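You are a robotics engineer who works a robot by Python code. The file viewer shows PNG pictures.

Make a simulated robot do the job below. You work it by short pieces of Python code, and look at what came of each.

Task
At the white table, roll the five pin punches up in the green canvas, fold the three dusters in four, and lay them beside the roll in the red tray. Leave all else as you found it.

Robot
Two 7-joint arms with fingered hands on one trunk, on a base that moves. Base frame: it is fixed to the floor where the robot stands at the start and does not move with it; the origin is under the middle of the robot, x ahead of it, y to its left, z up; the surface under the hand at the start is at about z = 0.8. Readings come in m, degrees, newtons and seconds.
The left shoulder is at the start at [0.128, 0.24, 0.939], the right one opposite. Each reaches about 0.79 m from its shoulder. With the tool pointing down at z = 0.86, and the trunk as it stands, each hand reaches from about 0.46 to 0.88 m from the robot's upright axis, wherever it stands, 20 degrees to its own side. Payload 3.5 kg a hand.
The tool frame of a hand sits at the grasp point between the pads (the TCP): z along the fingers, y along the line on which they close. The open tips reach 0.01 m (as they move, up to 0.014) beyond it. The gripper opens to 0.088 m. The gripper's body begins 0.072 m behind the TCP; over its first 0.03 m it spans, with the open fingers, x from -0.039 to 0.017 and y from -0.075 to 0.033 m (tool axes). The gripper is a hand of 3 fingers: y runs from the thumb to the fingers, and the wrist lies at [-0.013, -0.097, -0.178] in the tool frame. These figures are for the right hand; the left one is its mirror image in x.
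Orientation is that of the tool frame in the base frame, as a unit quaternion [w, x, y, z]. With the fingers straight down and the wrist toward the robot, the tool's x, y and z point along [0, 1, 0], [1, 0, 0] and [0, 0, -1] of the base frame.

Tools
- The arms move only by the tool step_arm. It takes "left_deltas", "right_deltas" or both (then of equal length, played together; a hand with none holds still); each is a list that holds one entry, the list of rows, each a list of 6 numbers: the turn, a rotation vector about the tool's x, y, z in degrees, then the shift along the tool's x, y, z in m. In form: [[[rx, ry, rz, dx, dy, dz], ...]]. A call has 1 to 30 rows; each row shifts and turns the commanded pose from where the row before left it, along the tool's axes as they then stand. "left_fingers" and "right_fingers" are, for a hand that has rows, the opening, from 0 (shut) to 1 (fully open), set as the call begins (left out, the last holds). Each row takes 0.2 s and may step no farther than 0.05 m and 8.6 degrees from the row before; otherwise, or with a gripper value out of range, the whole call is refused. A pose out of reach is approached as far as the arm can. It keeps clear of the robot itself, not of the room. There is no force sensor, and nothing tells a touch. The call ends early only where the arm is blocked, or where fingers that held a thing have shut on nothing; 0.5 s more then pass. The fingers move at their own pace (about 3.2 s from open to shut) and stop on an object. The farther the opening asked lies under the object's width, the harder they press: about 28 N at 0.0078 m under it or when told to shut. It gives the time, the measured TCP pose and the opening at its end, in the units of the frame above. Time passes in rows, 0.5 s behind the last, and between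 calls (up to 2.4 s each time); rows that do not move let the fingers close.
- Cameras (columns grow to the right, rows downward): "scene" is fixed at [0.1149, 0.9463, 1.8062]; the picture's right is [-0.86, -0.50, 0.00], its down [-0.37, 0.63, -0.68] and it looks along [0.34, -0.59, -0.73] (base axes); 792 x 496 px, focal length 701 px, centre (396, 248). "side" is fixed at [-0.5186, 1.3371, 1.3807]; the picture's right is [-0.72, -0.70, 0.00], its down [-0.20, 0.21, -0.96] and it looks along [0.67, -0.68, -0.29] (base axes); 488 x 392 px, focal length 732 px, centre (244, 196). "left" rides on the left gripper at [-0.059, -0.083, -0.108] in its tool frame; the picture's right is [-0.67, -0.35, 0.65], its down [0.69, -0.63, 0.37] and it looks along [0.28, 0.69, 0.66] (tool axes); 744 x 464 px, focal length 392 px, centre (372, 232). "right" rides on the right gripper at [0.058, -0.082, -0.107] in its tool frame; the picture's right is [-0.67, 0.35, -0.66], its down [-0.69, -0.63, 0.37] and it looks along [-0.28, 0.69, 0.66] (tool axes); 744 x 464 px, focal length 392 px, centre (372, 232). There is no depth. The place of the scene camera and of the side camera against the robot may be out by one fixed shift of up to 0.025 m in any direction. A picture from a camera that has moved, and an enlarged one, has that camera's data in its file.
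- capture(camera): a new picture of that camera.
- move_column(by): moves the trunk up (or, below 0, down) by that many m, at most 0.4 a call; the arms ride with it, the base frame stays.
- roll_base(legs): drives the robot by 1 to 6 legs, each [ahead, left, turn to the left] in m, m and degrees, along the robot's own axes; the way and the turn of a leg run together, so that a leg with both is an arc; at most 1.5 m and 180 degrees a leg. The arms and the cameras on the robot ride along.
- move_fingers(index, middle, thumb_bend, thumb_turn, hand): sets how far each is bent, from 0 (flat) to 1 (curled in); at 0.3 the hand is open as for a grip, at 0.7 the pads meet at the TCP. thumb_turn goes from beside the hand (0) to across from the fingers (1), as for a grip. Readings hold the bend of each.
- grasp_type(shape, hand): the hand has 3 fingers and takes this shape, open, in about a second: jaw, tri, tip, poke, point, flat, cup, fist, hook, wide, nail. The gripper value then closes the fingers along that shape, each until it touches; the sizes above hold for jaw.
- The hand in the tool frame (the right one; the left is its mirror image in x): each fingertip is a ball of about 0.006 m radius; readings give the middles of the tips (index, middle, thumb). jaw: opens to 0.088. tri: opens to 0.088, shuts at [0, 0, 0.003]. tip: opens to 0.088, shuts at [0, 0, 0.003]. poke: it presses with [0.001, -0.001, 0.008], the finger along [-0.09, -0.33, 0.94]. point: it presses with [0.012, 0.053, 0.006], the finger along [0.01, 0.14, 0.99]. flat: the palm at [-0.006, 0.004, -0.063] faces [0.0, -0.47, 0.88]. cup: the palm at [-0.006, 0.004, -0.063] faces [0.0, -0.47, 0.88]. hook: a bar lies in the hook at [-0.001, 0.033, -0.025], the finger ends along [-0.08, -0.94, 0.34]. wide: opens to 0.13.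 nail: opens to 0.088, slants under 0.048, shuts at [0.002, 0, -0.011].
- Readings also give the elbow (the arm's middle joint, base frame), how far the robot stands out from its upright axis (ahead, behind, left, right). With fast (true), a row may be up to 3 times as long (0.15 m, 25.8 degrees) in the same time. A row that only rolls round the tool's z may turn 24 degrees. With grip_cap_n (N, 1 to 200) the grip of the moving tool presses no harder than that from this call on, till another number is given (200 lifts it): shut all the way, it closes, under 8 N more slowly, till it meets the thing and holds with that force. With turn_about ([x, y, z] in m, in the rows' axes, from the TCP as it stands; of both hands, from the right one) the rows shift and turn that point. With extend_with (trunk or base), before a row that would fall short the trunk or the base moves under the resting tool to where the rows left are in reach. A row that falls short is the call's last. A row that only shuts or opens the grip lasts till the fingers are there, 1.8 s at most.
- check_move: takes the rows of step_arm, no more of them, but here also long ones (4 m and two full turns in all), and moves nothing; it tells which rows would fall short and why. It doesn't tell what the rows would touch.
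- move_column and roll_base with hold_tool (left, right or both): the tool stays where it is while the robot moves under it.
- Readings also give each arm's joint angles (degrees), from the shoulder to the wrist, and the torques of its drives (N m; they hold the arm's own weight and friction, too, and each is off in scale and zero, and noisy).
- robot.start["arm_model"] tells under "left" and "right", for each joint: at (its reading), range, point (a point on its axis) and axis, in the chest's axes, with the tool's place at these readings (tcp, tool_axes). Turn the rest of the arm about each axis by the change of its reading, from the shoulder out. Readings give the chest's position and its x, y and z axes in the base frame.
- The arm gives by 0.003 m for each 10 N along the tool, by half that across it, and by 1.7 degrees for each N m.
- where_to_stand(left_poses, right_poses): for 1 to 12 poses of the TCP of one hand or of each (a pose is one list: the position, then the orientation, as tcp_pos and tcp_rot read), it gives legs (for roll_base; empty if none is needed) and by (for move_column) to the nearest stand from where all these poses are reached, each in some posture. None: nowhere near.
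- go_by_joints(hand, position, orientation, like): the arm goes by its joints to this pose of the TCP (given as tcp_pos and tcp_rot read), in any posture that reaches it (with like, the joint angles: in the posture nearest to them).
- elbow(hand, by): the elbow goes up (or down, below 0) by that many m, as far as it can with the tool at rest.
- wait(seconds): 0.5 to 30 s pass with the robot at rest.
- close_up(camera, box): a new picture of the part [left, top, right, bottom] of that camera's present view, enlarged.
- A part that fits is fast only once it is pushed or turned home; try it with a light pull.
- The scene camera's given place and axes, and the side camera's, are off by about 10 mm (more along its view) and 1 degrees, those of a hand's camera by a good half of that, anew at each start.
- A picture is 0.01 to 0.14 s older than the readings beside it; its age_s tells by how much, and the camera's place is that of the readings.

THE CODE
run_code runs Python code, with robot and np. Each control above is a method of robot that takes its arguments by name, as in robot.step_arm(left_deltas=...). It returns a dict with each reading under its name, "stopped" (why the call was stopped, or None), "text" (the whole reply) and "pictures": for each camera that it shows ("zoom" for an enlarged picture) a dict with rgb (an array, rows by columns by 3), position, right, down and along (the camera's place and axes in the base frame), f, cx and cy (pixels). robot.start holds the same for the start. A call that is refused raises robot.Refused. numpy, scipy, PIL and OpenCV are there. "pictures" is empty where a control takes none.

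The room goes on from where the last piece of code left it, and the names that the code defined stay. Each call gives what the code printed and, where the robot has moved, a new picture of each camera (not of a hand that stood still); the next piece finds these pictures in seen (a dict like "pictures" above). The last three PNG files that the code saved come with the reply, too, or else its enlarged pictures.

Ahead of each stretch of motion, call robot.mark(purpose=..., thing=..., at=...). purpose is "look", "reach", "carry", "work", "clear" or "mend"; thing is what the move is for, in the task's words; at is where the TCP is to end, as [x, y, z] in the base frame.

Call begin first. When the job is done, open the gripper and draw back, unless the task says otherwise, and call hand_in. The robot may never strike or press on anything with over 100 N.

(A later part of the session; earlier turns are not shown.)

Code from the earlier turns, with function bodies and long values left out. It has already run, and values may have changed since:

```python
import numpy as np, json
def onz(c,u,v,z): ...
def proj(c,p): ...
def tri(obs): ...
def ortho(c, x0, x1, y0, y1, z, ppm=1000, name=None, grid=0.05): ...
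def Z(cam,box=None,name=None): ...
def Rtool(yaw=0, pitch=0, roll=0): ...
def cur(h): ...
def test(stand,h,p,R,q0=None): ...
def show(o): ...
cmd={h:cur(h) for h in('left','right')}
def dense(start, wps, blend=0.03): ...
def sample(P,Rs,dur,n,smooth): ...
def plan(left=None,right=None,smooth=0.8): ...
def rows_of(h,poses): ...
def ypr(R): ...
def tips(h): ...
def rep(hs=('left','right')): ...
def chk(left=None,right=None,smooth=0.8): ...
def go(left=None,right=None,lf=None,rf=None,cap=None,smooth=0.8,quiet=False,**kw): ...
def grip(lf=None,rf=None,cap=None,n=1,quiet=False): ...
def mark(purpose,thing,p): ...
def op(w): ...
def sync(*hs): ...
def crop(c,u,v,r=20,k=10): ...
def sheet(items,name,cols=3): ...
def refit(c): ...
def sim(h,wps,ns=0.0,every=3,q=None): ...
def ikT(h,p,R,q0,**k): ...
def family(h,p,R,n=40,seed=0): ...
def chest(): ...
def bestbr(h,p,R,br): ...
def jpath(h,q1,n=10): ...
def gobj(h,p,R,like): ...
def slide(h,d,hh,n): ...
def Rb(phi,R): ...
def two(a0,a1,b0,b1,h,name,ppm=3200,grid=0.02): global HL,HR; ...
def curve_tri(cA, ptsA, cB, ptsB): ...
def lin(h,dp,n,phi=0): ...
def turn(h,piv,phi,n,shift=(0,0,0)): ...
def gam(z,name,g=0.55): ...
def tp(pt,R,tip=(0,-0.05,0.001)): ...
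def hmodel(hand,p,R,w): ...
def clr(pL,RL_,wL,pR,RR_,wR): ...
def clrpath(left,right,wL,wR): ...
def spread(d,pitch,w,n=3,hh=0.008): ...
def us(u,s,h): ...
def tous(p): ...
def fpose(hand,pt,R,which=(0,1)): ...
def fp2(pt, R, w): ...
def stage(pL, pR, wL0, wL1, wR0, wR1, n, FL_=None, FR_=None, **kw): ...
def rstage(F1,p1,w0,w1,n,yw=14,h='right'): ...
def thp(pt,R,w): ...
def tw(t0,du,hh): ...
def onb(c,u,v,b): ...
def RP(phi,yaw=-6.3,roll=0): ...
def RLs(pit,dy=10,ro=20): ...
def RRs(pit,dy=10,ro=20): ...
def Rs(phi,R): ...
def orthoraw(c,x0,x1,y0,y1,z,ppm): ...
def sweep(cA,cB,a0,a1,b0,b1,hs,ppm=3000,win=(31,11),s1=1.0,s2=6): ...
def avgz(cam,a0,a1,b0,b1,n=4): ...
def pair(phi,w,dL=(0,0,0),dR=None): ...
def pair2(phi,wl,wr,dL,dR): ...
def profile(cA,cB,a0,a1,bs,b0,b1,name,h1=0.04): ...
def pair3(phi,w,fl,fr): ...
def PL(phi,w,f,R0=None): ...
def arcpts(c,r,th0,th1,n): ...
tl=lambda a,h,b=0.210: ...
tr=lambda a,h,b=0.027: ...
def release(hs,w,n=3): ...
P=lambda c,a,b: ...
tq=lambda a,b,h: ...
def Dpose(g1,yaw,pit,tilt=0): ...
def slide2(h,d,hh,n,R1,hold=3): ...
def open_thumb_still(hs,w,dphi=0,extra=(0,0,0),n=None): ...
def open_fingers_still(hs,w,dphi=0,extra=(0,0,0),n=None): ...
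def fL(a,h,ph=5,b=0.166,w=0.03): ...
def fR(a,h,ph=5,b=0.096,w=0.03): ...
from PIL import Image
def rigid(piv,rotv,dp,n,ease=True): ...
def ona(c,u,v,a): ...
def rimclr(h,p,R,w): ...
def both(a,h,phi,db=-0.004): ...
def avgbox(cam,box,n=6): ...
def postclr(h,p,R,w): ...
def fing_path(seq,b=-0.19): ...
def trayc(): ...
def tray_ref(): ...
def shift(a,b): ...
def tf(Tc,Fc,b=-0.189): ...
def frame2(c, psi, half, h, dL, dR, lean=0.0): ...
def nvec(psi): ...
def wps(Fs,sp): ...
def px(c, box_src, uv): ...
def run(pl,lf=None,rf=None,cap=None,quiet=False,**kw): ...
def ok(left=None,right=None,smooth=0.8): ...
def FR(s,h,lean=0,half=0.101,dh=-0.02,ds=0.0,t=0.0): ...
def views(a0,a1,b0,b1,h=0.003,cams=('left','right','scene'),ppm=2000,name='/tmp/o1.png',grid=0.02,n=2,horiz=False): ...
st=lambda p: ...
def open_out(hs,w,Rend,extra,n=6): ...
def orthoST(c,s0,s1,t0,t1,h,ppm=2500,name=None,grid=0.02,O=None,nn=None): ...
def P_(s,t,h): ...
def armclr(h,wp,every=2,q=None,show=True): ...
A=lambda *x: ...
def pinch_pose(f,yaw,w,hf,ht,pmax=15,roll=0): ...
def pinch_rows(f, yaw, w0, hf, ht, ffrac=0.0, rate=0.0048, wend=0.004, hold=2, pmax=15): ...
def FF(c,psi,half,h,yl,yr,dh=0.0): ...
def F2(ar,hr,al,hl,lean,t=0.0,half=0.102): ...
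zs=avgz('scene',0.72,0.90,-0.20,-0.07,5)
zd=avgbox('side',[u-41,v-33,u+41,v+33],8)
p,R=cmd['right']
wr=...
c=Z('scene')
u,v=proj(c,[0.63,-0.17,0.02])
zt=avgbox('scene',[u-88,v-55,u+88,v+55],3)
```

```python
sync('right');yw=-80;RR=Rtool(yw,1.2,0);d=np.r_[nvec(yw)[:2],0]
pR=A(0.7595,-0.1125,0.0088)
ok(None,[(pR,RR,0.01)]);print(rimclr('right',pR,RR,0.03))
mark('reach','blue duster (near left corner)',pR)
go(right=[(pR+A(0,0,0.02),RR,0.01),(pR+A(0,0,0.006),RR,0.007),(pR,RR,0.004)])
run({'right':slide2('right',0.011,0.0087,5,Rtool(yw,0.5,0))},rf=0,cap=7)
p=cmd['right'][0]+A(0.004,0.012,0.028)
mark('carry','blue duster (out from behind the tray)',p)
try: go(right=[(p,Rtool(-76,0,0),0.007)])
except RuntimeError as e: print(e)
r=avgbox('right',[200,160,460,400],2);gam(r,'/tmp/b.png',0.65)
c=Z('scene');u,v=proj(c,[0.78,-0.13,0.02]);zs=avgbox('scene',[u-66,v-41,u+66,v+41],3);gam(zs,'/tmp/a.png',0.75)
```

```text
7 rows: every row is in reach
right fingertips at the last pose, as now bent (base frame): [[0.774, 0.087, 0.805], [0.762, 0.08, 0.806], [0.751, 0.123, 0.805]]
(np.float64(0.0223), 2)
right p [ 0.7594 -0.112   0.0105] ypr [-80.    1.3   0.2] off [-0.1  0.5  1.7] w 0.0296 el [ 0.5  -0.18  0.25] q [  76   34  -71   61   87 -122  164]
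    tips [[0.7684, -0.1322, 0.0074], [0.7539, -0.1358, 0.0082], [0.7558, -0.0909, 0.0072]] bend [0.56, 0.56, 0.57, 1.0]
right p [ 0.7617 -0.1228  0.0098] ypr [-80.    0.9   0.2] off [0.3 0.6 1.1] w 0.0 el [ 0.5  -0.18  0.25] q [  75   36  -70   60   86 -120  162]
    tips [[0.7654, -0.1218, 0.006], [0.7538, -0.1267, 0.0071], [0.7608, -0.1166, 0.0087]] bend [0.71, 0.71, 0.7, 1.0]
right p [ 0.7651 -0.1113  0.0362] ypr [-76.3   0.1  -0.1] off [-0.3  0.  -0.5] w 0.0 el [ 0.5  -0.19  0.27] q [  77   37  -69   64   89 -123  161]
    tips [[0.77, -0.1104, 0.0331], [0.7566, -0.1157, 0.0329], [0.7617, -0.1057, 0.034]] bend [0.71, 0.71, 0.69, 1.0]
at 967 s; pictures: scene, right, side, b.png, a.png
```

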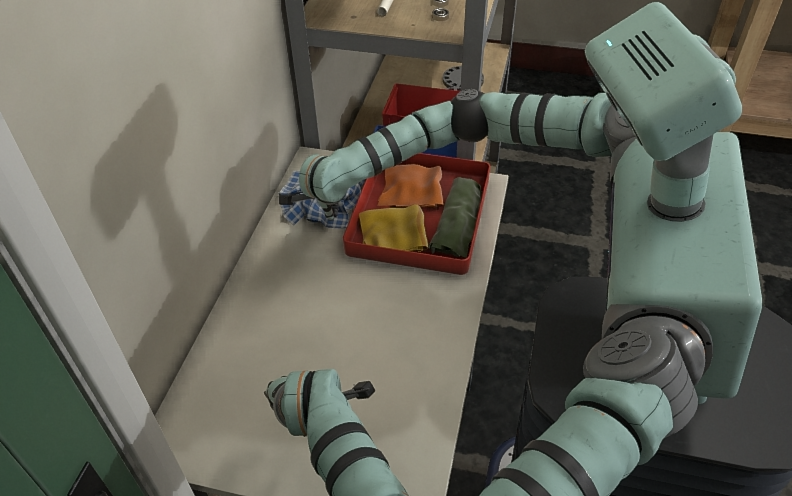

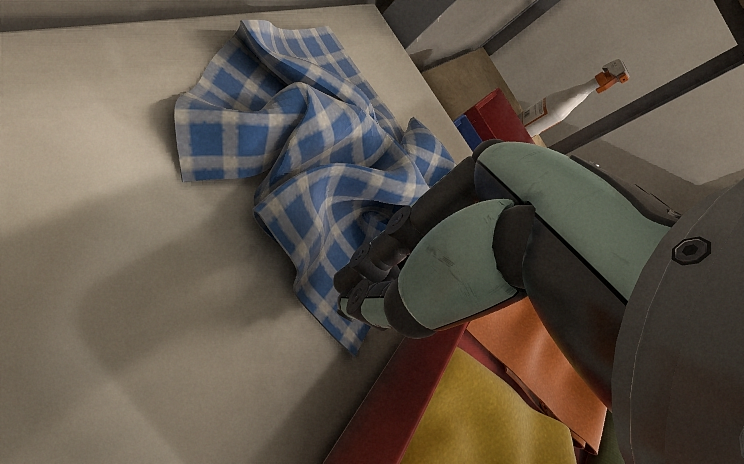

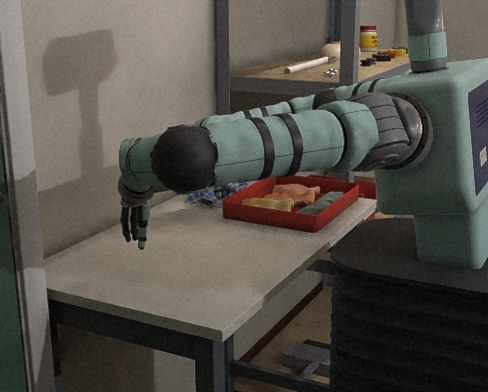

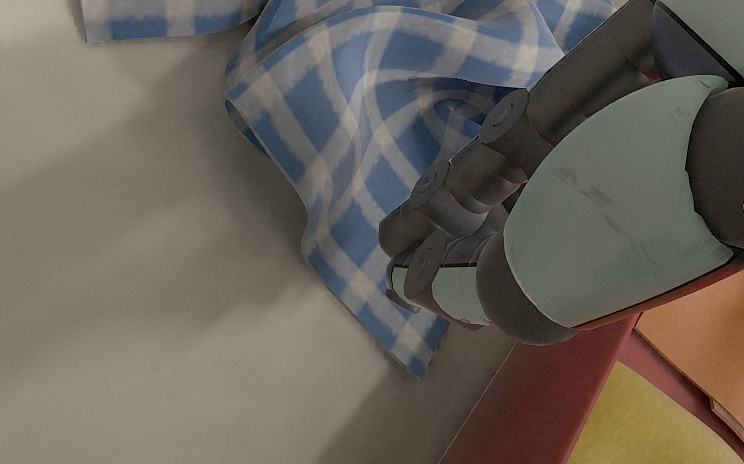

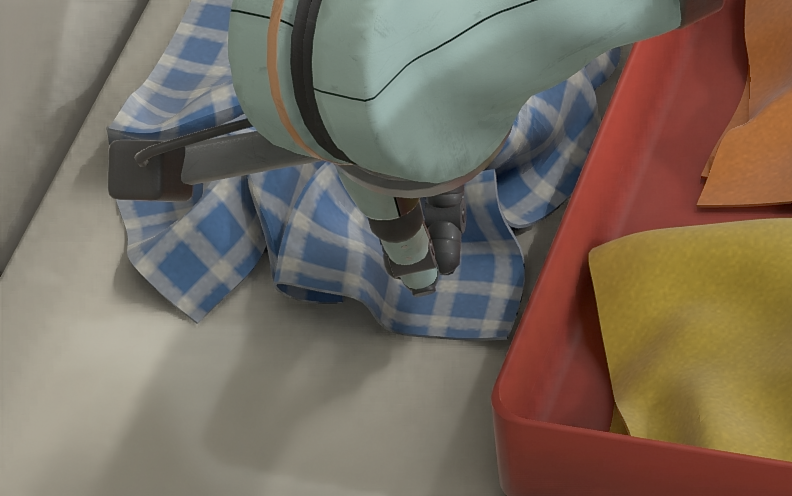

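```python
o=views(0.72,0.84,-0.19,-0.07,0.002,cams=('scene','right'),ppm=4800,name='/tmp/a.png',horiz=True,grid=0.01,n=3)
```

```text
at 967 s; pictures: a.png
```

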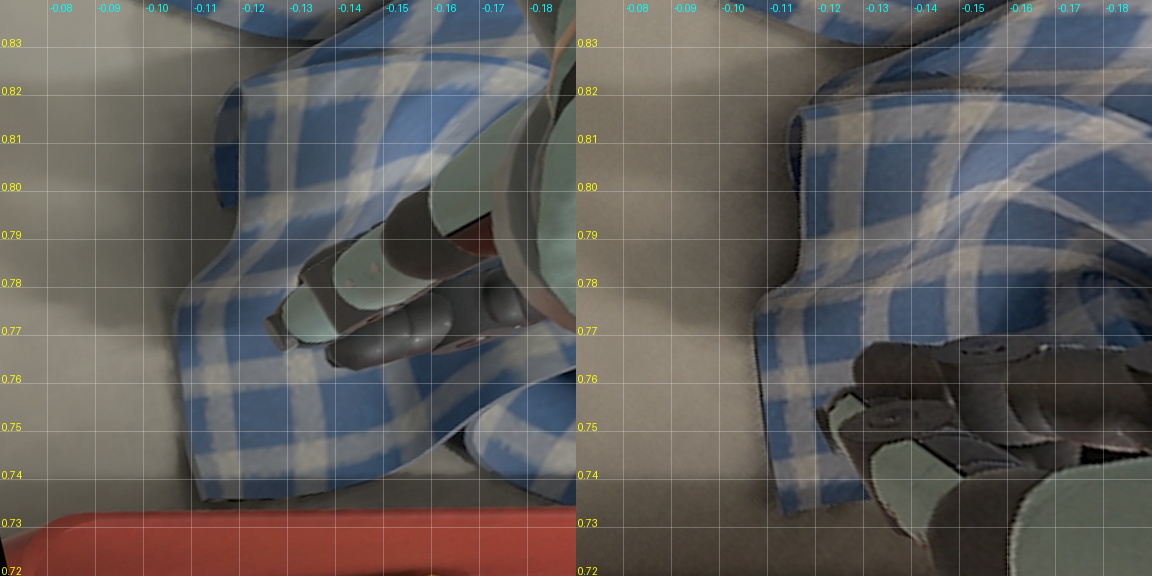

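```python
sync('right');yw=-80;RR=Rtool(yw,0.3,0);d=np.r_[nvec(yw)[:2],0]
pR=A(0.7565,-0.1135,0.0088)+d*0.0228
print(pR,rimclr('right',pR,RR,0.033));ok(None,[(pR,RR,0.01)])
mark('mend','blue duster (near left corner)',pR)
run({'right':plan(right=[(pR+A(0,0,0.022),RR,0.005)])['right']},rf=op(0.034),quiet=True)
go(right=[(pR,RR,0.005)])
run({'right':[(pR,RR)]*8},rf=0,cap=7)
p=cmd['right'][0]+A(0.006,0.016,0.028)
mark('carry','blue duster (out from behind the tray)',p)
try: go(right=[(p,Rtool(-76,0,0),0.007)])
except RuntimeError as e: print(e)
r=avgbox('right',[200,160,460,400],2);gam(r,'/tmp/b.png',0.65)
c=Z('scene');u,v=proj(c,[0.78,-0.13,0.02]);zs=avgbox('scene',[u-66,v-41,u+66,v+41],3);gam(zs,'/tmp/a.png',0.75)
```

```text
[ 0.7605 -0.136   0.0088] (np.float64(0.0232), 2)
6 rows: every row is in reach
right fingertips at the last pose, as now bent (base frame): [[0.773, 0.084, 0.806], [0.762, 0.075, 0.806], [0.764, 0.086, 0.807]]
right p [ 0.7608 -0.1356  0.0105] ypr [-79.9   0.2   0.1] off [0.3 0.3 1.7] w 0.0342 el [ 0.49 -0.19  0.25] q [  74   38  -69   62   86 -119  160]
    tips [[0.7694, -0.1565, 0.0075], [0.7559, -0.1602, 0.0083], [0.7566, -0.1118, 0.0093]] bend [0.54, 0.55, 0.55, 1.0]
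right p [ 0.7609 -0.1352  0.0113] ypr [-79.9   0.1   0.1] off [0.4 0.7 2.5] w 0.0 el [ 0.49 -0.19  0.25] q [  74   38  -69   62   86 -119  160]
    tips [[0.7677, -0.1365, 0.0084], [0.7521, -0.1376, 0.0065], [0.7585, -0.1263, 0.0087]] bend [0.7, 0.71, 0.7, 1.0]
right p [ 0.7669 -0.1195  0.0368] ypr [-76.1   0.2   0.2] off [ 0.5  0.4 -0. ] w 0.0 el [ 0.5  -0.19  0.27] q [  76   38  -68   64   88 -122  160]
    tips [[0.7738, -0.1203, 0.0339], [0.7583, -0.1225, 0.032], [0.7639, -0.1108, 0.0342]] bend [0.7, 0.71, 0.7, 1.0]
at 976 s; pictures: scene, right, side, b.png, a.png
```

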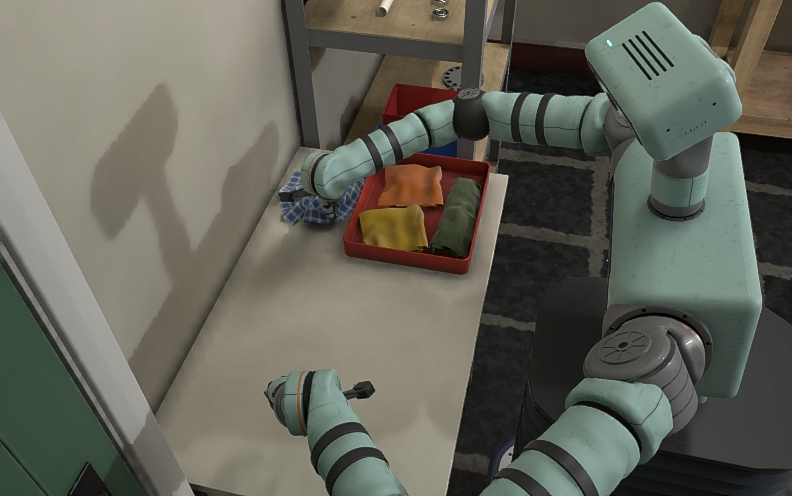

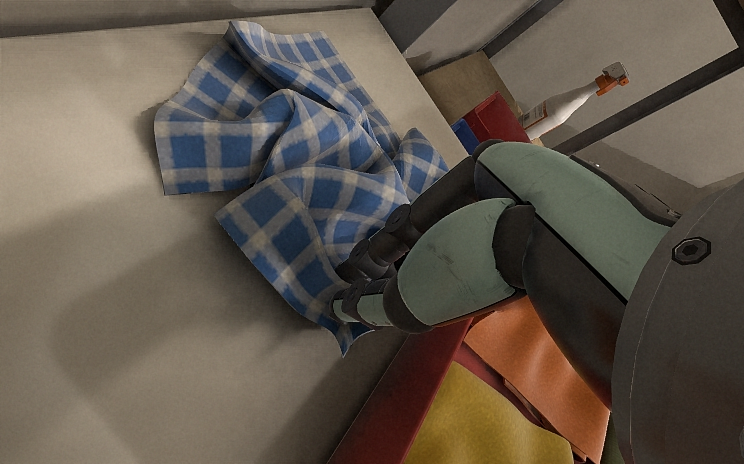

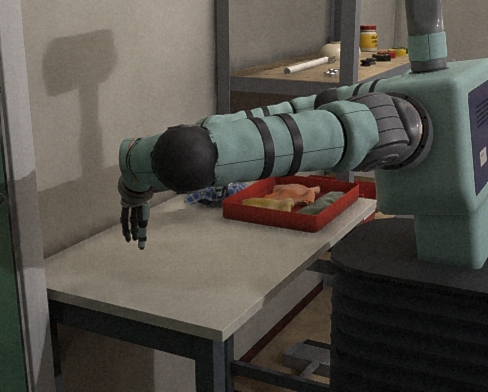

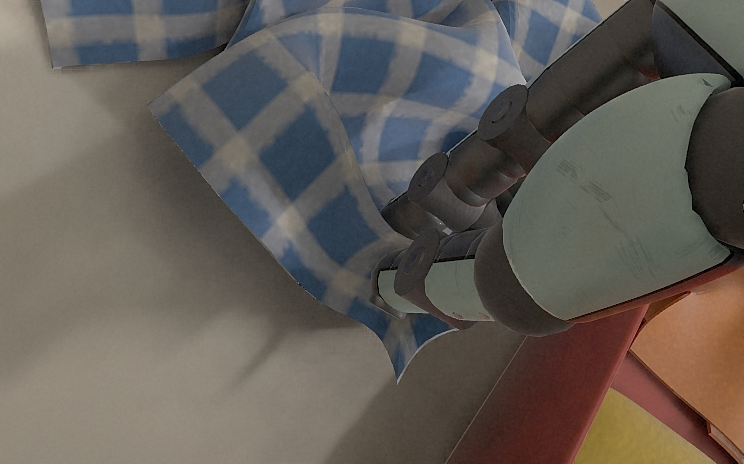

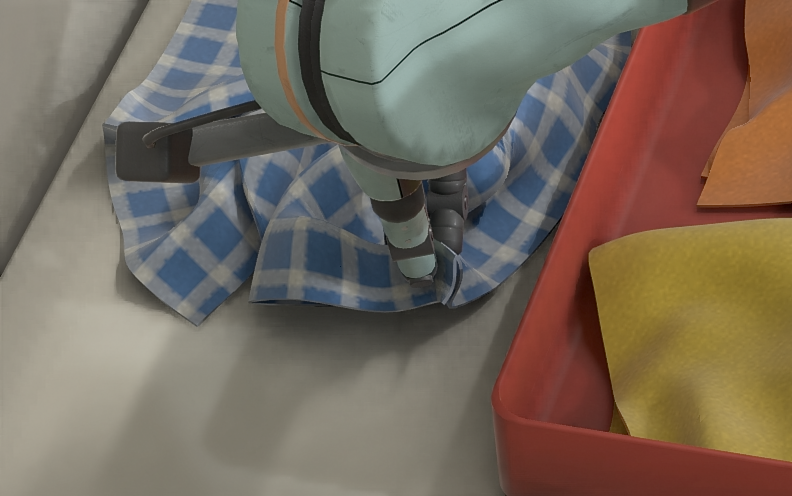

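```python
sync('right','left')
wr=[(A(0.785,-0.02,0.042),Rtool(-68,0,0),0.014),(A(0.782,0.11,0.045),Rtool(-52,4,0),0.018),(A(0.72,0.205,0.045),Rtool(-36,4,0),0.018),(A(0.63,0.215,0.045),Rtool(-24,2,0),0.018),(A(0.56,0.16,0.04),Rtool(-12,0,0),0.014)]
wl=[(A(0.66,0.385,0.09),Rtool(-35,0,0),0.02),(A(0.665,0.41,0.09),Rtool(-40,0,0),0.02),(A(0.67,0.43,0.09),Rtool(-45,0,0),0.02),(A(0.675,0.43,0.09),Rtool(-50,0,0),0.02),(A(0.68,0.41,0.09),Rtool(-52,0,0),0.02)]
q,o=armclr('right',wr,4);ok(wl,wr);print(clrpath(wl,wr,0.036,0),clrpath(None,wr,0.036,0))
```

```text
0 [ 0.77 -0.11  0.04] err 0.000 m 14 post 0.128 hand 0.193 [  77   36  -68   62   87 -121  158] el [ 0.5  -0.19  0.26] wr [ 0.73 -0.02  0.21]
4 [ 0.78 -0.06  0.04] err 0.000 m 16 post 0.168 hand 0.246 [  80   29  -69   57   85 -120  156] el [ 0.51 -0.15  0.27] wr [0.73 0.03 0.22]
8 [ 0.78 -0.    0.04] err 0.000 m 21 post 0.216 hand 0.306 [  83   21  -70   49   82 -117  151] el [ 0.51 -0.1   0.27] wr [0.73 0.08 0.22]
12 [0.78 0.07 0.04] err 0.000 m 27 post 0.270 hand 0.381 [  86   11  -72   43   78 -113  145] el [ 0.51 -0.04  0.27] wr [0.72 0.15 0.22]
16 [0.77 0.13 0.04] err 0.000 m 27 post 0.307 hand 0.451 [  88    4  -74   42   75 -111  142] el [ 0.5  -0.01  0.27] wr [0.68 0.21 0.22]
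20 [0.73 0.19 0.04] err 0.000 m 25 post 0.318 hand 0.515 [  88    2  -75   50   75 -113  143] el [0.49 0.   0.27] wr [0.63 0.25 0.22]
24 [0.66 0.21 0.04] err 0.000 m 20 post 0.285 hand 0.536 [  84    7  -76   74   79 -122  152] el [ 0.5  -0.03  0.26] wr [0.56 0.25 0.22]
28 [0.61 0.2  0.04] err 0.000 m 14 post 0.246 hand 0.518 [  82   14  -79   93   82 -128  158] el [ 0.51 -0.07  0.25] wr [0.51 0.22 0.22]
32 [0.56 0.16 0.04] err 0.000 m 13 post 0.201 hand 0.481 [  79   22  -81  109   82 -129  159] el [ 0.51 -0.11  0.24] wr [0.47 0.17 0.22]
33 [0.56 0.16 0.04] err 0.000 m 13 post 0.198 hand 0.477 [  79   23  -81  111   82 -129  159] el [ 0.5  -0.12  0.24] wr [0.46 0.17 0.22]
34 rows: every row is in reach
left fingertips at the last pose, as now bent (base frame): [[0.555, 0.566, 0.886], [0.564, 0.577, 0.887], [0.518, 0.598, 0.888]]
right fingertips at the last pose, as now bent (base frame): [[0.493, 0.313, 0.838], [0.493, 0.298, 0.837], [0.483, 0.307, 0.838]]
(np.float64(0.066), 6, 12) (np.float64(0.022), 6, 12)
at 976 s; pictures: scene, side
```

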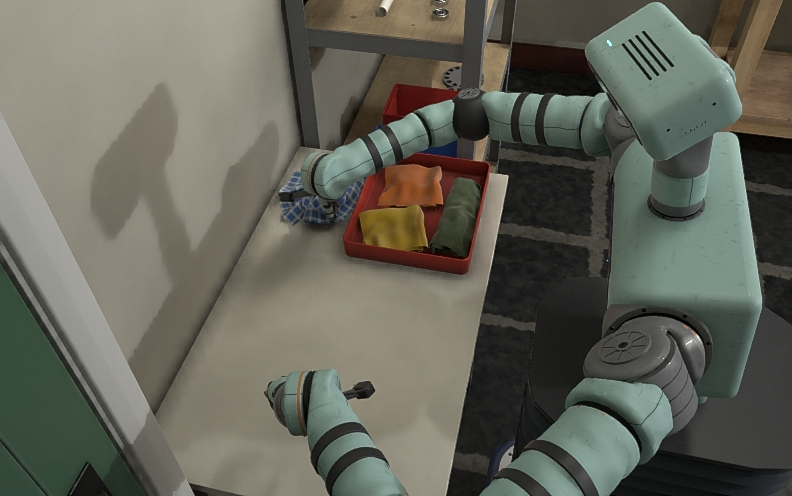

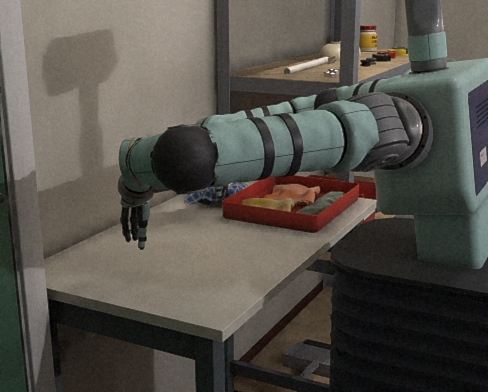

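```python
wr4=wr[:4];wl4=wl[:4]
mark('carry','blue duster (to the free part of the table)',wr4[-1][0])
go(wl4,wr4)
zs=avgz('scene',0.58,0.92,-0.15,0.30,2);ortho(dict(zs,rgb=np.clip(zs['rgb'],0,255).astype('u1')),0.56,0.94,-0.16,0.32,0.004,1900,'/tmp/a.png',0.02);
```

```text
left p [0.6746 0.4305 0.0899] ypr [-50.   -0.3   0. ] off [-0.4  0.5 -0.1] w 0.0357 el [0.37 0.64 0.33] q [ 64  79 -63  98 117 -51 -12]
    tips [[0.6861, 0.4087, 0.0863], [0.6969, 0.4176, 0.0866], [0.6584, 0.4499, 0.0878]] bend [0.53, 0.53, 0.54, 1.0]
right p [0.6287 0.2132 0.0462] ypr [-23.7   2.    0.2] off [-1.3 -1.8  1.2] w 0.0 el [ 0.5  -0.04  0.26] q [  84   10  -78   85   82 -126  158]
    tips [[0.6336, 0.2181, 0.0434], [0.6257, 0.2042, 0.0429], [0.62, 0.2162, 0.043]] bend [0.7, 0.71, 0.7, 1.0]
at 982 s; pictures: scene, right, left, side, a.png
```

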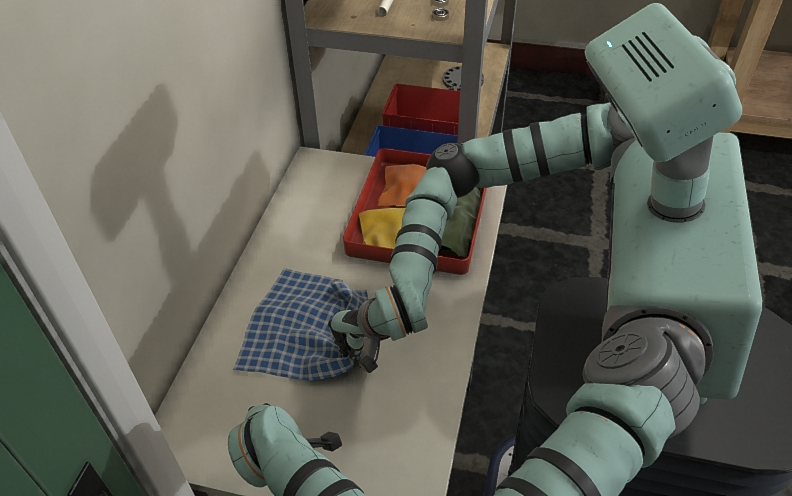

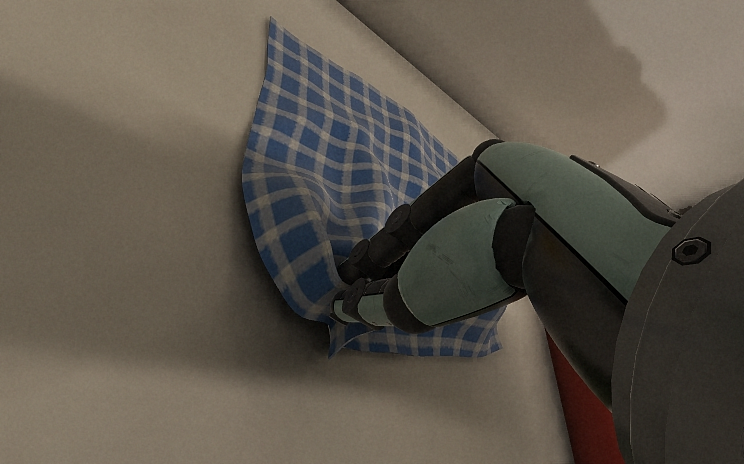

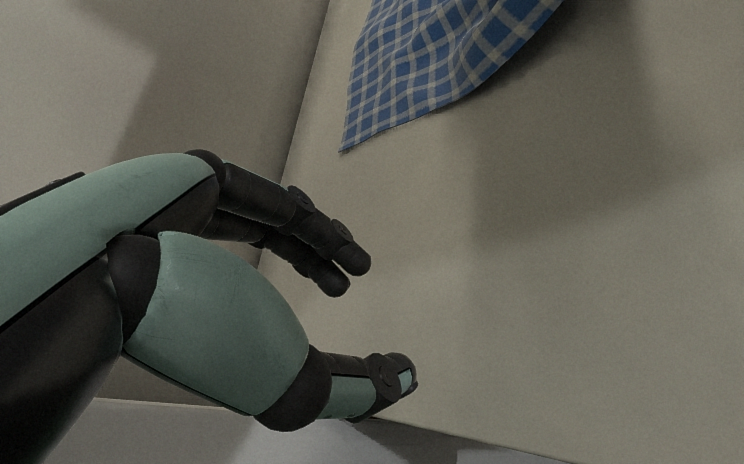

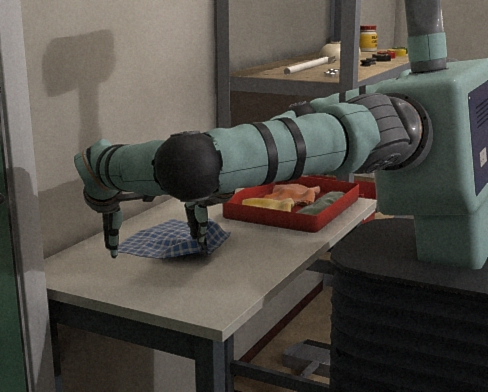

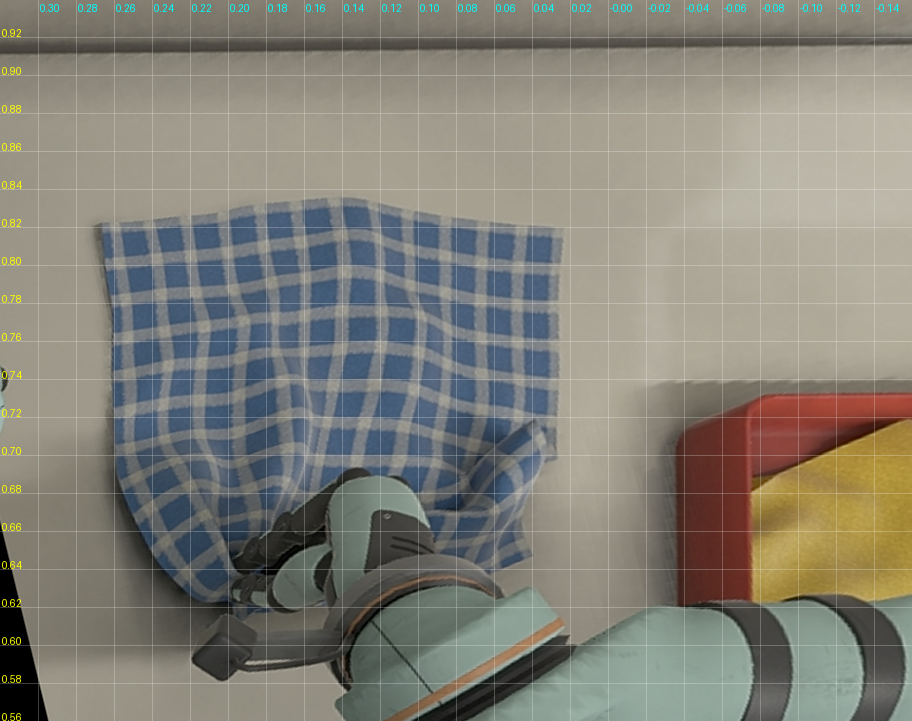

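```python
sync('left','right')
wr=[(A(0.585,0.175,0.043),Rtool(-18,0,0),0.012),(A(0.555,0.115,0.04),Rtool(-10,0,0),0.012)]
wl=[(A(0.695,0.39,0.085),Rtool(-52,0,0),0.015),(A(0.71,0.335,0.075),Rtool(-54,0,0),0.015)]
ok(wl,wr);print(clrpath(wl,wr,0.036,0))
mark('carry','blue duster (to the free part of the table)',wr[-1][0])
go(wl,wr)
o=views(0.62,0.86,0.12,0.36,0.002,cams=('scene','left','right'),ppm=2600,name='/tmp/a.png',horiz=True,grid=0.02,n=2)
```

```text
13 rows: every row is in reach
left fingertips at the last pose, as now bent (base frame): [[0.605, 0.501, 0.871], [0.614, 0.512, 0.872], [0.569, 0.535, 0.873]]
right fingertips at the last pose, as now bent (base frame): [[0.501, 0.272, 0.837], [0.502, 0.257, 0.837], [0.491, 0.263, 0.837]]
(np.float64(0.119), 12, 12)
left p [0.7109 0.3341 0.0746] ypr [-53.6   0.3  -0.2] off [ 0.9 -0.9 -0.4] w 0.0357 el [0.43 0.59 0.31] q [ 71  64 -68  91 108 -51  -4]
    tips [[0.7211, 0.3116, 0.0712], [0.7324, 0.3199, 0.0715], [0.696, 0.3545, 0.0723]] bend [0.53, 0.53, 0.54, 1.0]
right p [0.5544 0.1145 0.0406] ypr [-9.9 -0.1 -0.2] off [-0.6 -0.5  0.6] w 0.0 el [ 0.5  -0.16  0.25] q [  77   32  -82  120   80 -127  157]
    tips [[0.5579, 0.1204, 0.0377], [0.5535, 0.1051, 0.0373], [0.5462, 0.1149, 0.0386]] bend [0.7, 0.71, 0.7, 1.0]
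at 985 s; pictures: scene, right, left, side, a.png
```

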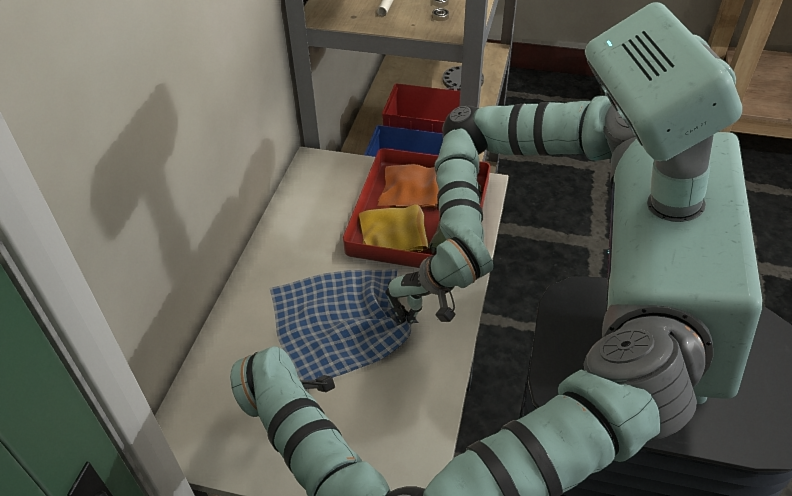

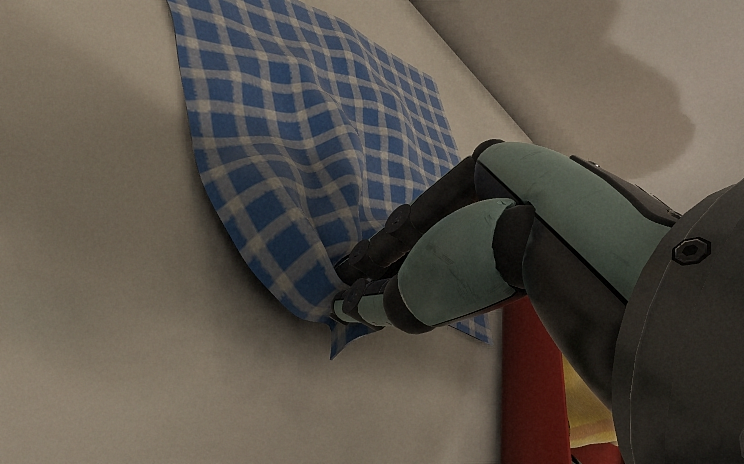

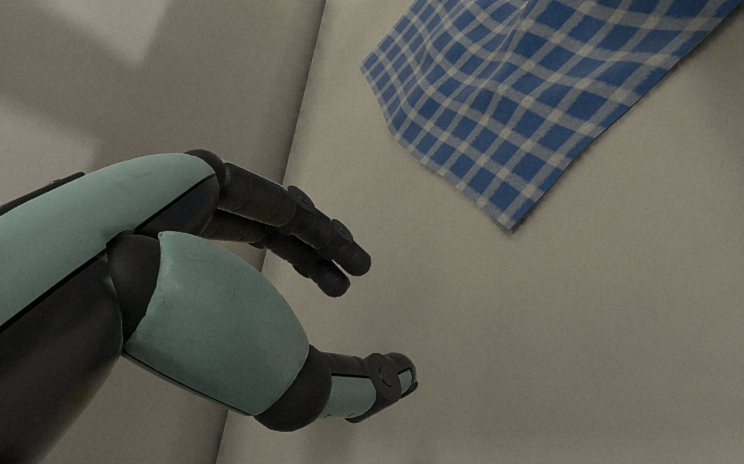

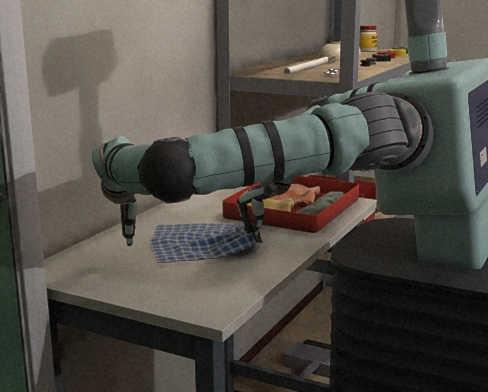

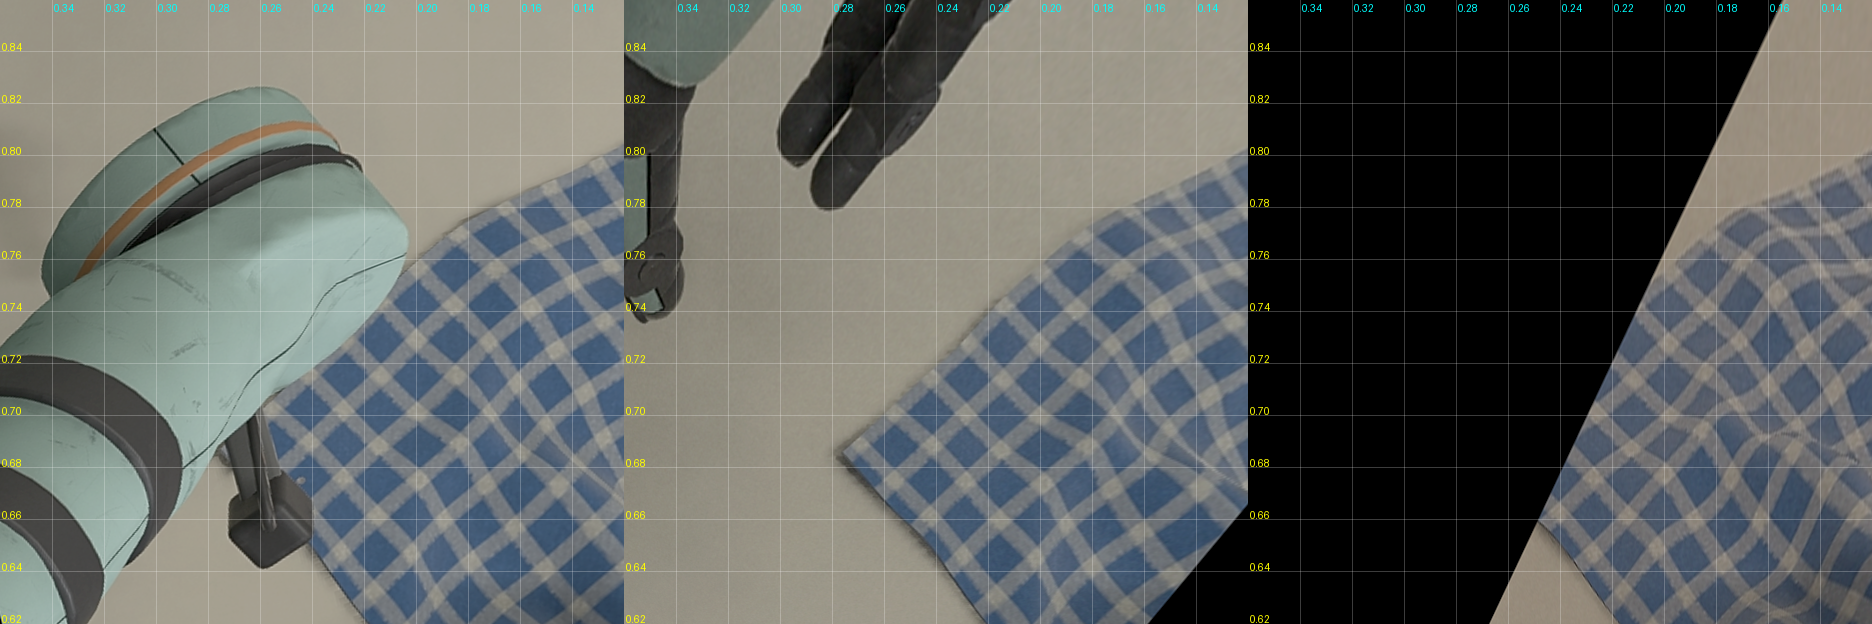

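```python
sync('left');yw=-47;RL=Rtool(yw,0.5,0);d=np.r_[nvec(yw)[:2],0]
pL=A(0.6728,0.2572,0.0088)+d*0.0228
wl=[(pL+A(0.004,0.02,0.035),RL,0.016),(pL+A(0,0,0.008),RL,0.009),(pL,RL,0.004)]
ok(wl);print(clrpath(wl,None,0.034,0))
mark('reach','blue duster (second corner)',pL)
go(left=wl,lf=op(0.032))
run({'left':[(pL,RL)]*8},lf=0,cap=7)
p=cmd['left'][0]+A(-0.004,-0.002,0.032)
mark('work','blue duster (lift by two corners)',p)
try: go(left=[(p,RL,0.007)])
except RuntimeError as e: print(e)
l=avgbox('left',[280,160,560,420],2);gam(l,'/tmp/b.png',0.65)
c=Z('side');u,v=proj(c,[0.66,0.2,0.03]);zd=avgbox('side',[u-62,v-50,u+62,v+50],2);gam(zd,'/tmp/a.png',0.7)
```

```text
13 rows: every row is in reach
left fingertips at the last pose, as now bent (base frame): [[0.611, 0.407, 0.805], [0.618, 0.419, 0.806], [0.572, 0.437, 0.807]]
(np.float64(0.088), 12, 12)
left p [0.6879 0.2412 0.0104] ypr [-47.3   0.5   0.2] off [-0.5  0.6  1.6] w 0.0327 el [0.46 0.54 0.26] q [ 70  52 -74  95  77 -46  29]
    tips [[0.6995, 0.2216, 0.0071], [0.7096, 0.2315, 0.0081], [0.673, 0.2585, 0.0081]] bend [0.55, 0.55, 0.54, 1.0]
left p [0.6881 0.2407 0.0112] ypr [-47.3   0.4   0.2] off [-0.3  0.2  2.4] w 0.0 el [0.46 0.54 0.26] q [ 70  52 -74  95  77 -46  29]
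    tips [[0.6838, 0.2349, 0.0079], [0.6969, 0.245, 0.0075], [0.6804, 0.2487, 0.0082]] bend [0.71, 0.71, 0.7, 1.0]
left p [0.6837 0.2387 0.0417] ypr [-47.3   0.5   0.2] off [-0.6  0.2  0.9] w 0.0 el [0.46 0.55 0.28] q [ 72  54 -73  99  79 -50  32]
    tips [[0.6794, 0.2329, 0.0384], [0.6926, 0.243, 0.0381], [0.6761, 0.2473, 0.0388]] bend [0.71, 0.71, 0.7, 1.0]
at 993 s; pictures: scene, left, side, b.png, a.png
```

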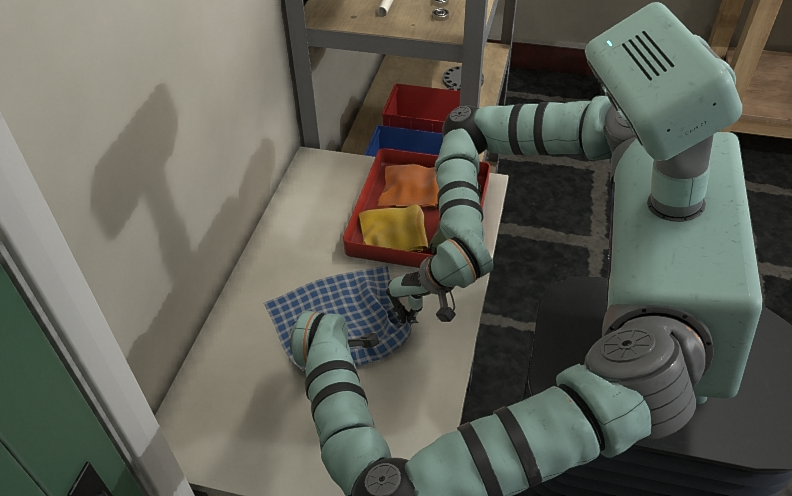

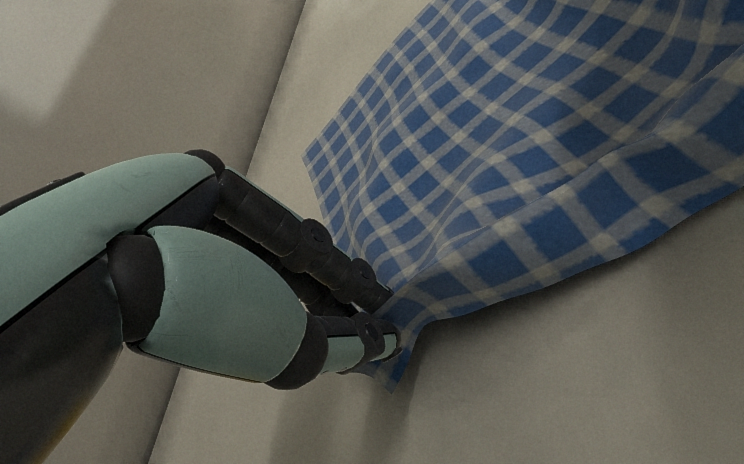

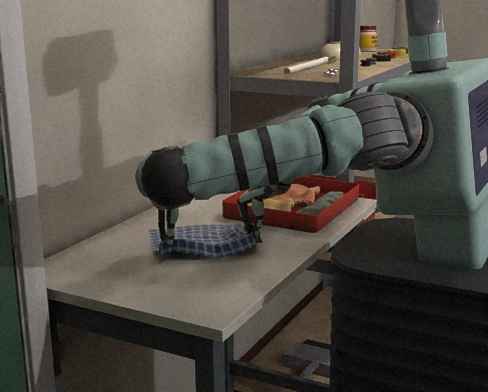

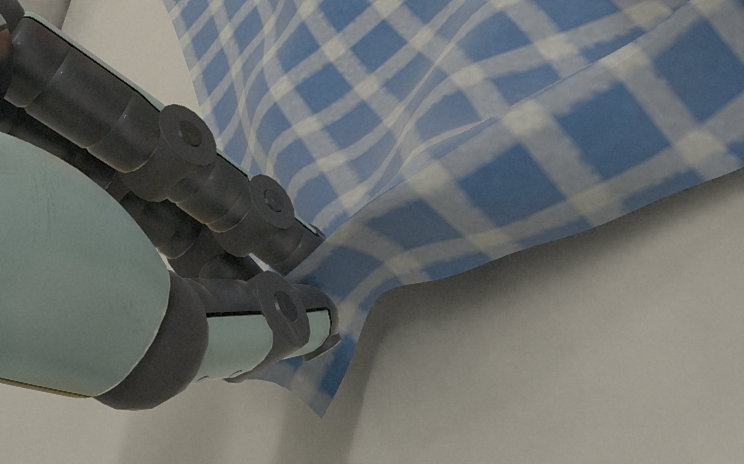

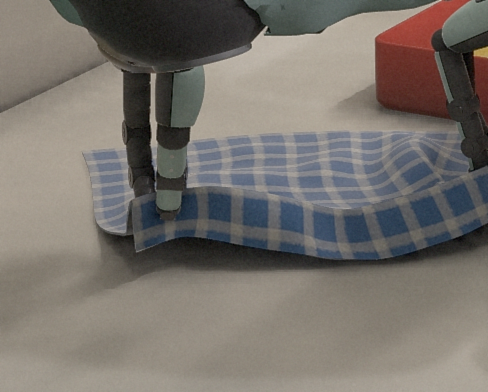

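```python
sync('left','right')
Fs=[FF((0.632,0.172),-37,0.091,0.10,-42,-8),FF((0.642,0.168),-20,0.094,0.175,-26,0),FF((0.628,0.17),0,0.097,0.238,-9,10)]
wl,wr=wps(Fs,[0.016,0.018,0.016])
ok(wl,wr);print(clrpath(wl,wr,0,0))
mark('work','blue duster (hang it open)',Fs[-1]['right'][0])
go(wl,wr)
c=Z('side');u,v=proj(c,[0.635,0.17,0.13]);zd=avgbox('side',[u-110,v-88,u+110,v+88],1);gam(zd,'/tmp/b.png',0.75)
```

```text
16 rows: every row is in reach
left fingertips at the last pose, as now bent (base frame): [[0.53, 0.425, 1.035], [0.529, 0.441, 1.034], [0.517, 0.43, 1.035]]
right fingertips at the last pose, as now bent (base frame): [[0.581, 0.252, 1.035], [0.587, 0.238, 1.035], [0.574, 0.241, 1.035]]
(np.float64(0.061), 12, 12)
left p [0.6279 0.2671 0.2376] ypr [-9.  -1.   0.3] off [-0.1  0.1 -0.4] w 0.0 el [0.44 0.56 0.43] q [101  68 -75 123  97 -89  99]
    tips [[0.626, 0.2605, 0.2343], [0.632, 0.276, 0.2339], [0.6165, 0.2692, 0.235]] bend [0.71, 0.71, 0.7, 1.0]
right p [0.6268 0.0731 0.238 ] ypr [10.  -0.7  0.1] off [-1.2  0.1 -0. ] w 0.0 el [ 0.49 -0.23  0.35] q [  88   50  -55  119   99 -114  110]
    tips [[0.628, 0.08, 0.2351], [0.6291, 0.064, 0.2347], [0.6191, 0.0712, 0.235]] bend [0.7, 0.71, 0.7, 1.0]
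at 998 s; pictures: scene, right, left, side, b.png
```

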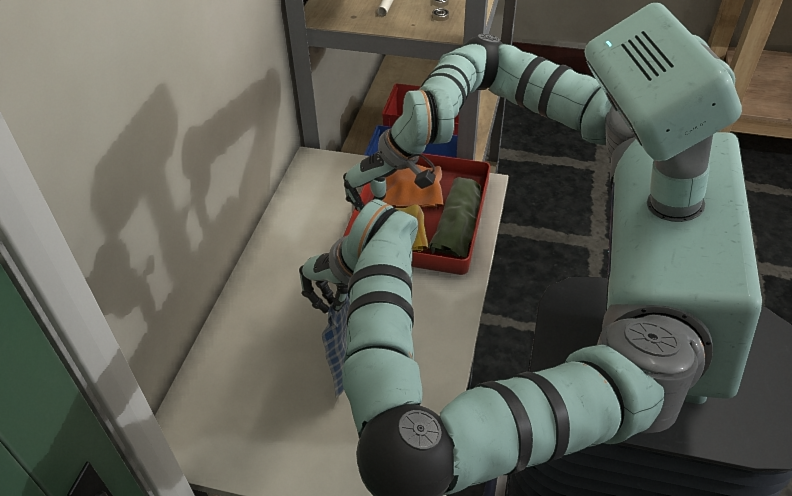

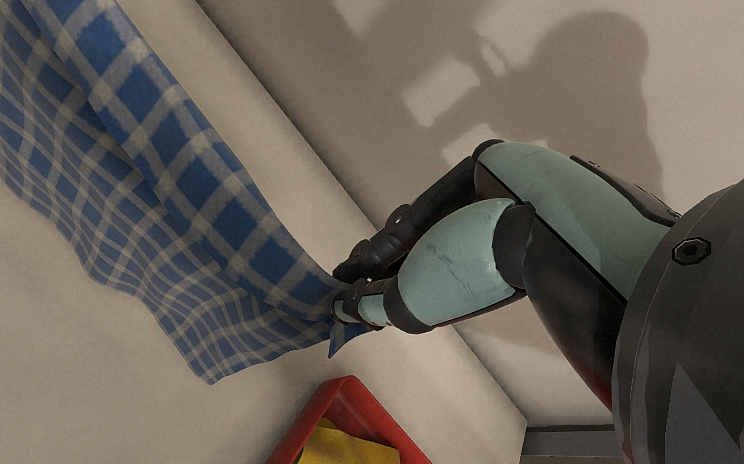

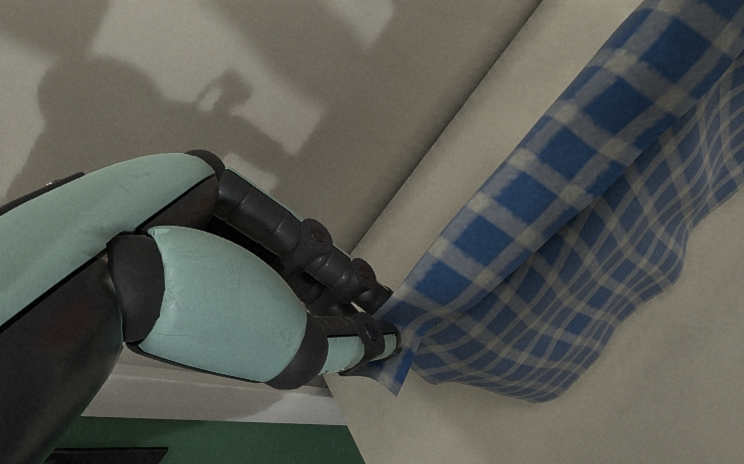

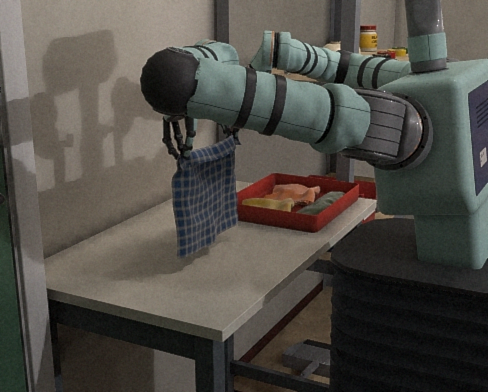

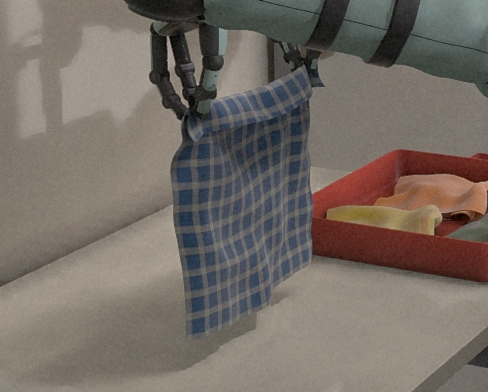

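```python
l=Z('left');r=Z('right')
c=Z('side');u,v=proj(c,[0.635,0.17,0.13]);zd=avgbox('side',[u-85,v-68,u+85,v+68],2);gam(zd,'/tmp/b.png',0.7)
Image.fromarray((255*(np.vstack([l['rgb'],r['rgb']])/255.)**0.75).astype('u1')).save('/tmp/a.png')
```

```text
at 1000 s; pictures: b.png, a.png
```

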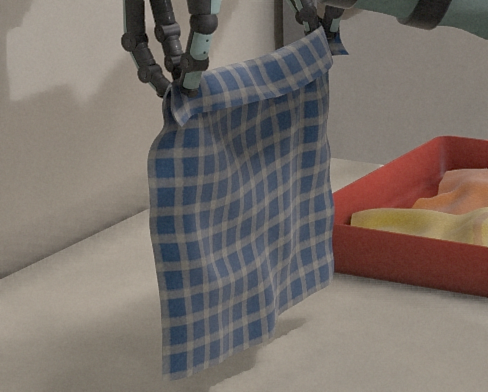

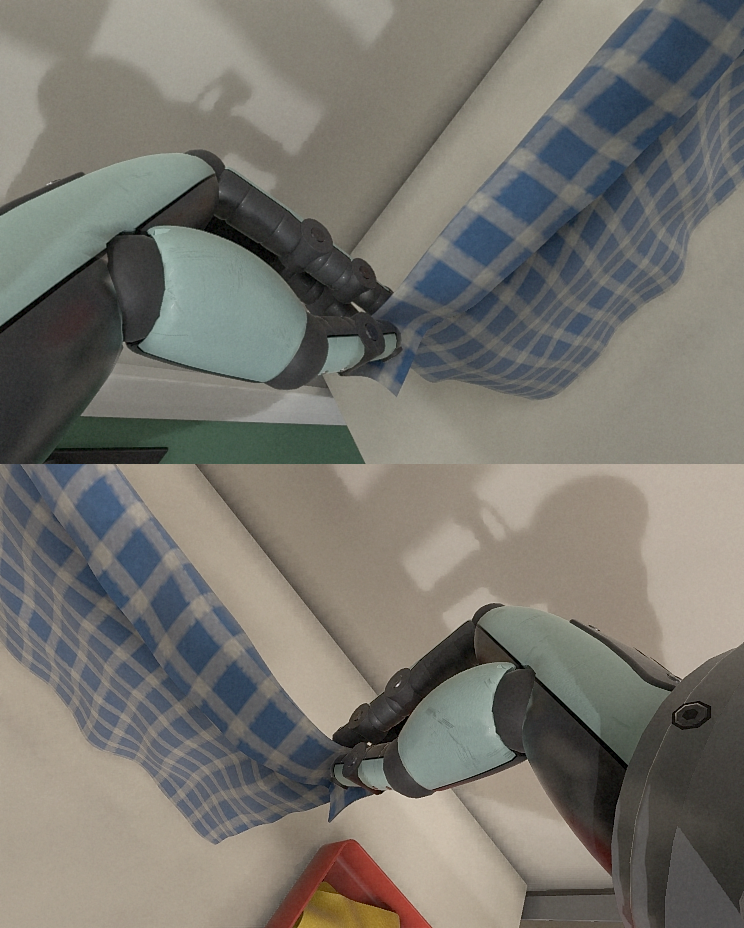

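```python
BL,res=tri([(l,549,399),(zd,165,380)]);print(BL,res)
BR,res=tri([(r,216,380),(zd,334,284)]);print(BR,res)
sync('left','right')
LL=cur('left')[0][2]-BL[2];LR=cur('right')[0][2]-BR[2];print(LL,LR,np.linalg.norm(BL-BR))
E0=np.array([0.592,0.170]);dL,dR=-9,10;HF=0.097;dh=LL-LR;k=LR-0.211
Fs=[FR(0.012,0.226+k,0,HF,dh),FR(0.018,0.210+k,0,HF,dh),FR(0.042,0.195+k,0,HF,dh),FR(0.076,0.167+k,0,HF,dh),FR(0.114,0.130+k,0,HF,dh),FR(0.150,0.098+k,0,HF,dh),FR(0.172,0.082+k,0,HF,dh)]
wl,wr=wps(Fs,[0.008,0.007,0.010,0.013,0.013,0.012,0.01])
ok(wl,wr)
if abs(dh)<0.02 and abs(k)<0.02:
    mark('work','blue duster (first fold)',Fs[-1]['right'][0])
    go(wl,wr)
    c=Z('side');u,v=proj(c,[0.69,0.17,0.04]);zd=avgbox('side',[u-75,v-60,u+75,v+60],2);gam(zd,'/tmp/b.png',0.75)
    zs=avgz('scene',0.56,0.80,0.0,0.33,2);ortho(dict(zs,rgb=np.clip(zs['rgb'],0,255).astype('u1')),0.56,0.80,0.0,0.34,0.002,2400,'/tmp/a.png',0.02);
```

```text
[0.6266 0.2862 0.0271] [0.005 0.005]
[0.6311 0.046  0.0242] [0.0013 0.0013]
0.21053208362280357 0.21383564123563364 0.2402680625540923
25 rows: every row is in reach
left fingertips at the last pose, as now bent (base frame): [[0.661, 0.462, 0.879], [0.661, 0.479, 0.878], [0.649, 0.468, 0.879]]
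right fingertips at the last pose, as now bent (base frame): [[0.713, 0.29, 0.882], [0.719, 0.276, 0.882], [0.707, 0.279, 0.882]]
left p [0.7644 0.2656 0.0826] ypr [-9.1 -0.5  0. ] off [ 0.4 -1.4  1.1] w 0.0 el [0.49 0.51 0.32] q [ 83  49 -78  88  73 -67  77]
    tips [[0.7626, 0.2589, 0.0793], [0.7687, 0.2744, 0.0789], [0.7531, 0.2676, 0.0799]] bend [0.71, 0.71, 0.7, 1.0]
right p [0.7644 0.0732 0.085 ] ypr [10.  -0.5 -0. ] off [0.4 0.2 0.2] w 0.0 el [ 0.49 -0.18  0.25] q [ 73  35 -56  83  67 -84  76]
    tips [[0.7656, 0.08, 0.0821], [0.7667, 0.064, 0.0817], [0.7567, 0.0712, 0.082]] bend [0.7, 0.71, 0.7, 1.0]
at 1005 s; pictures: scene, right, left, side, b.png, a.png
```

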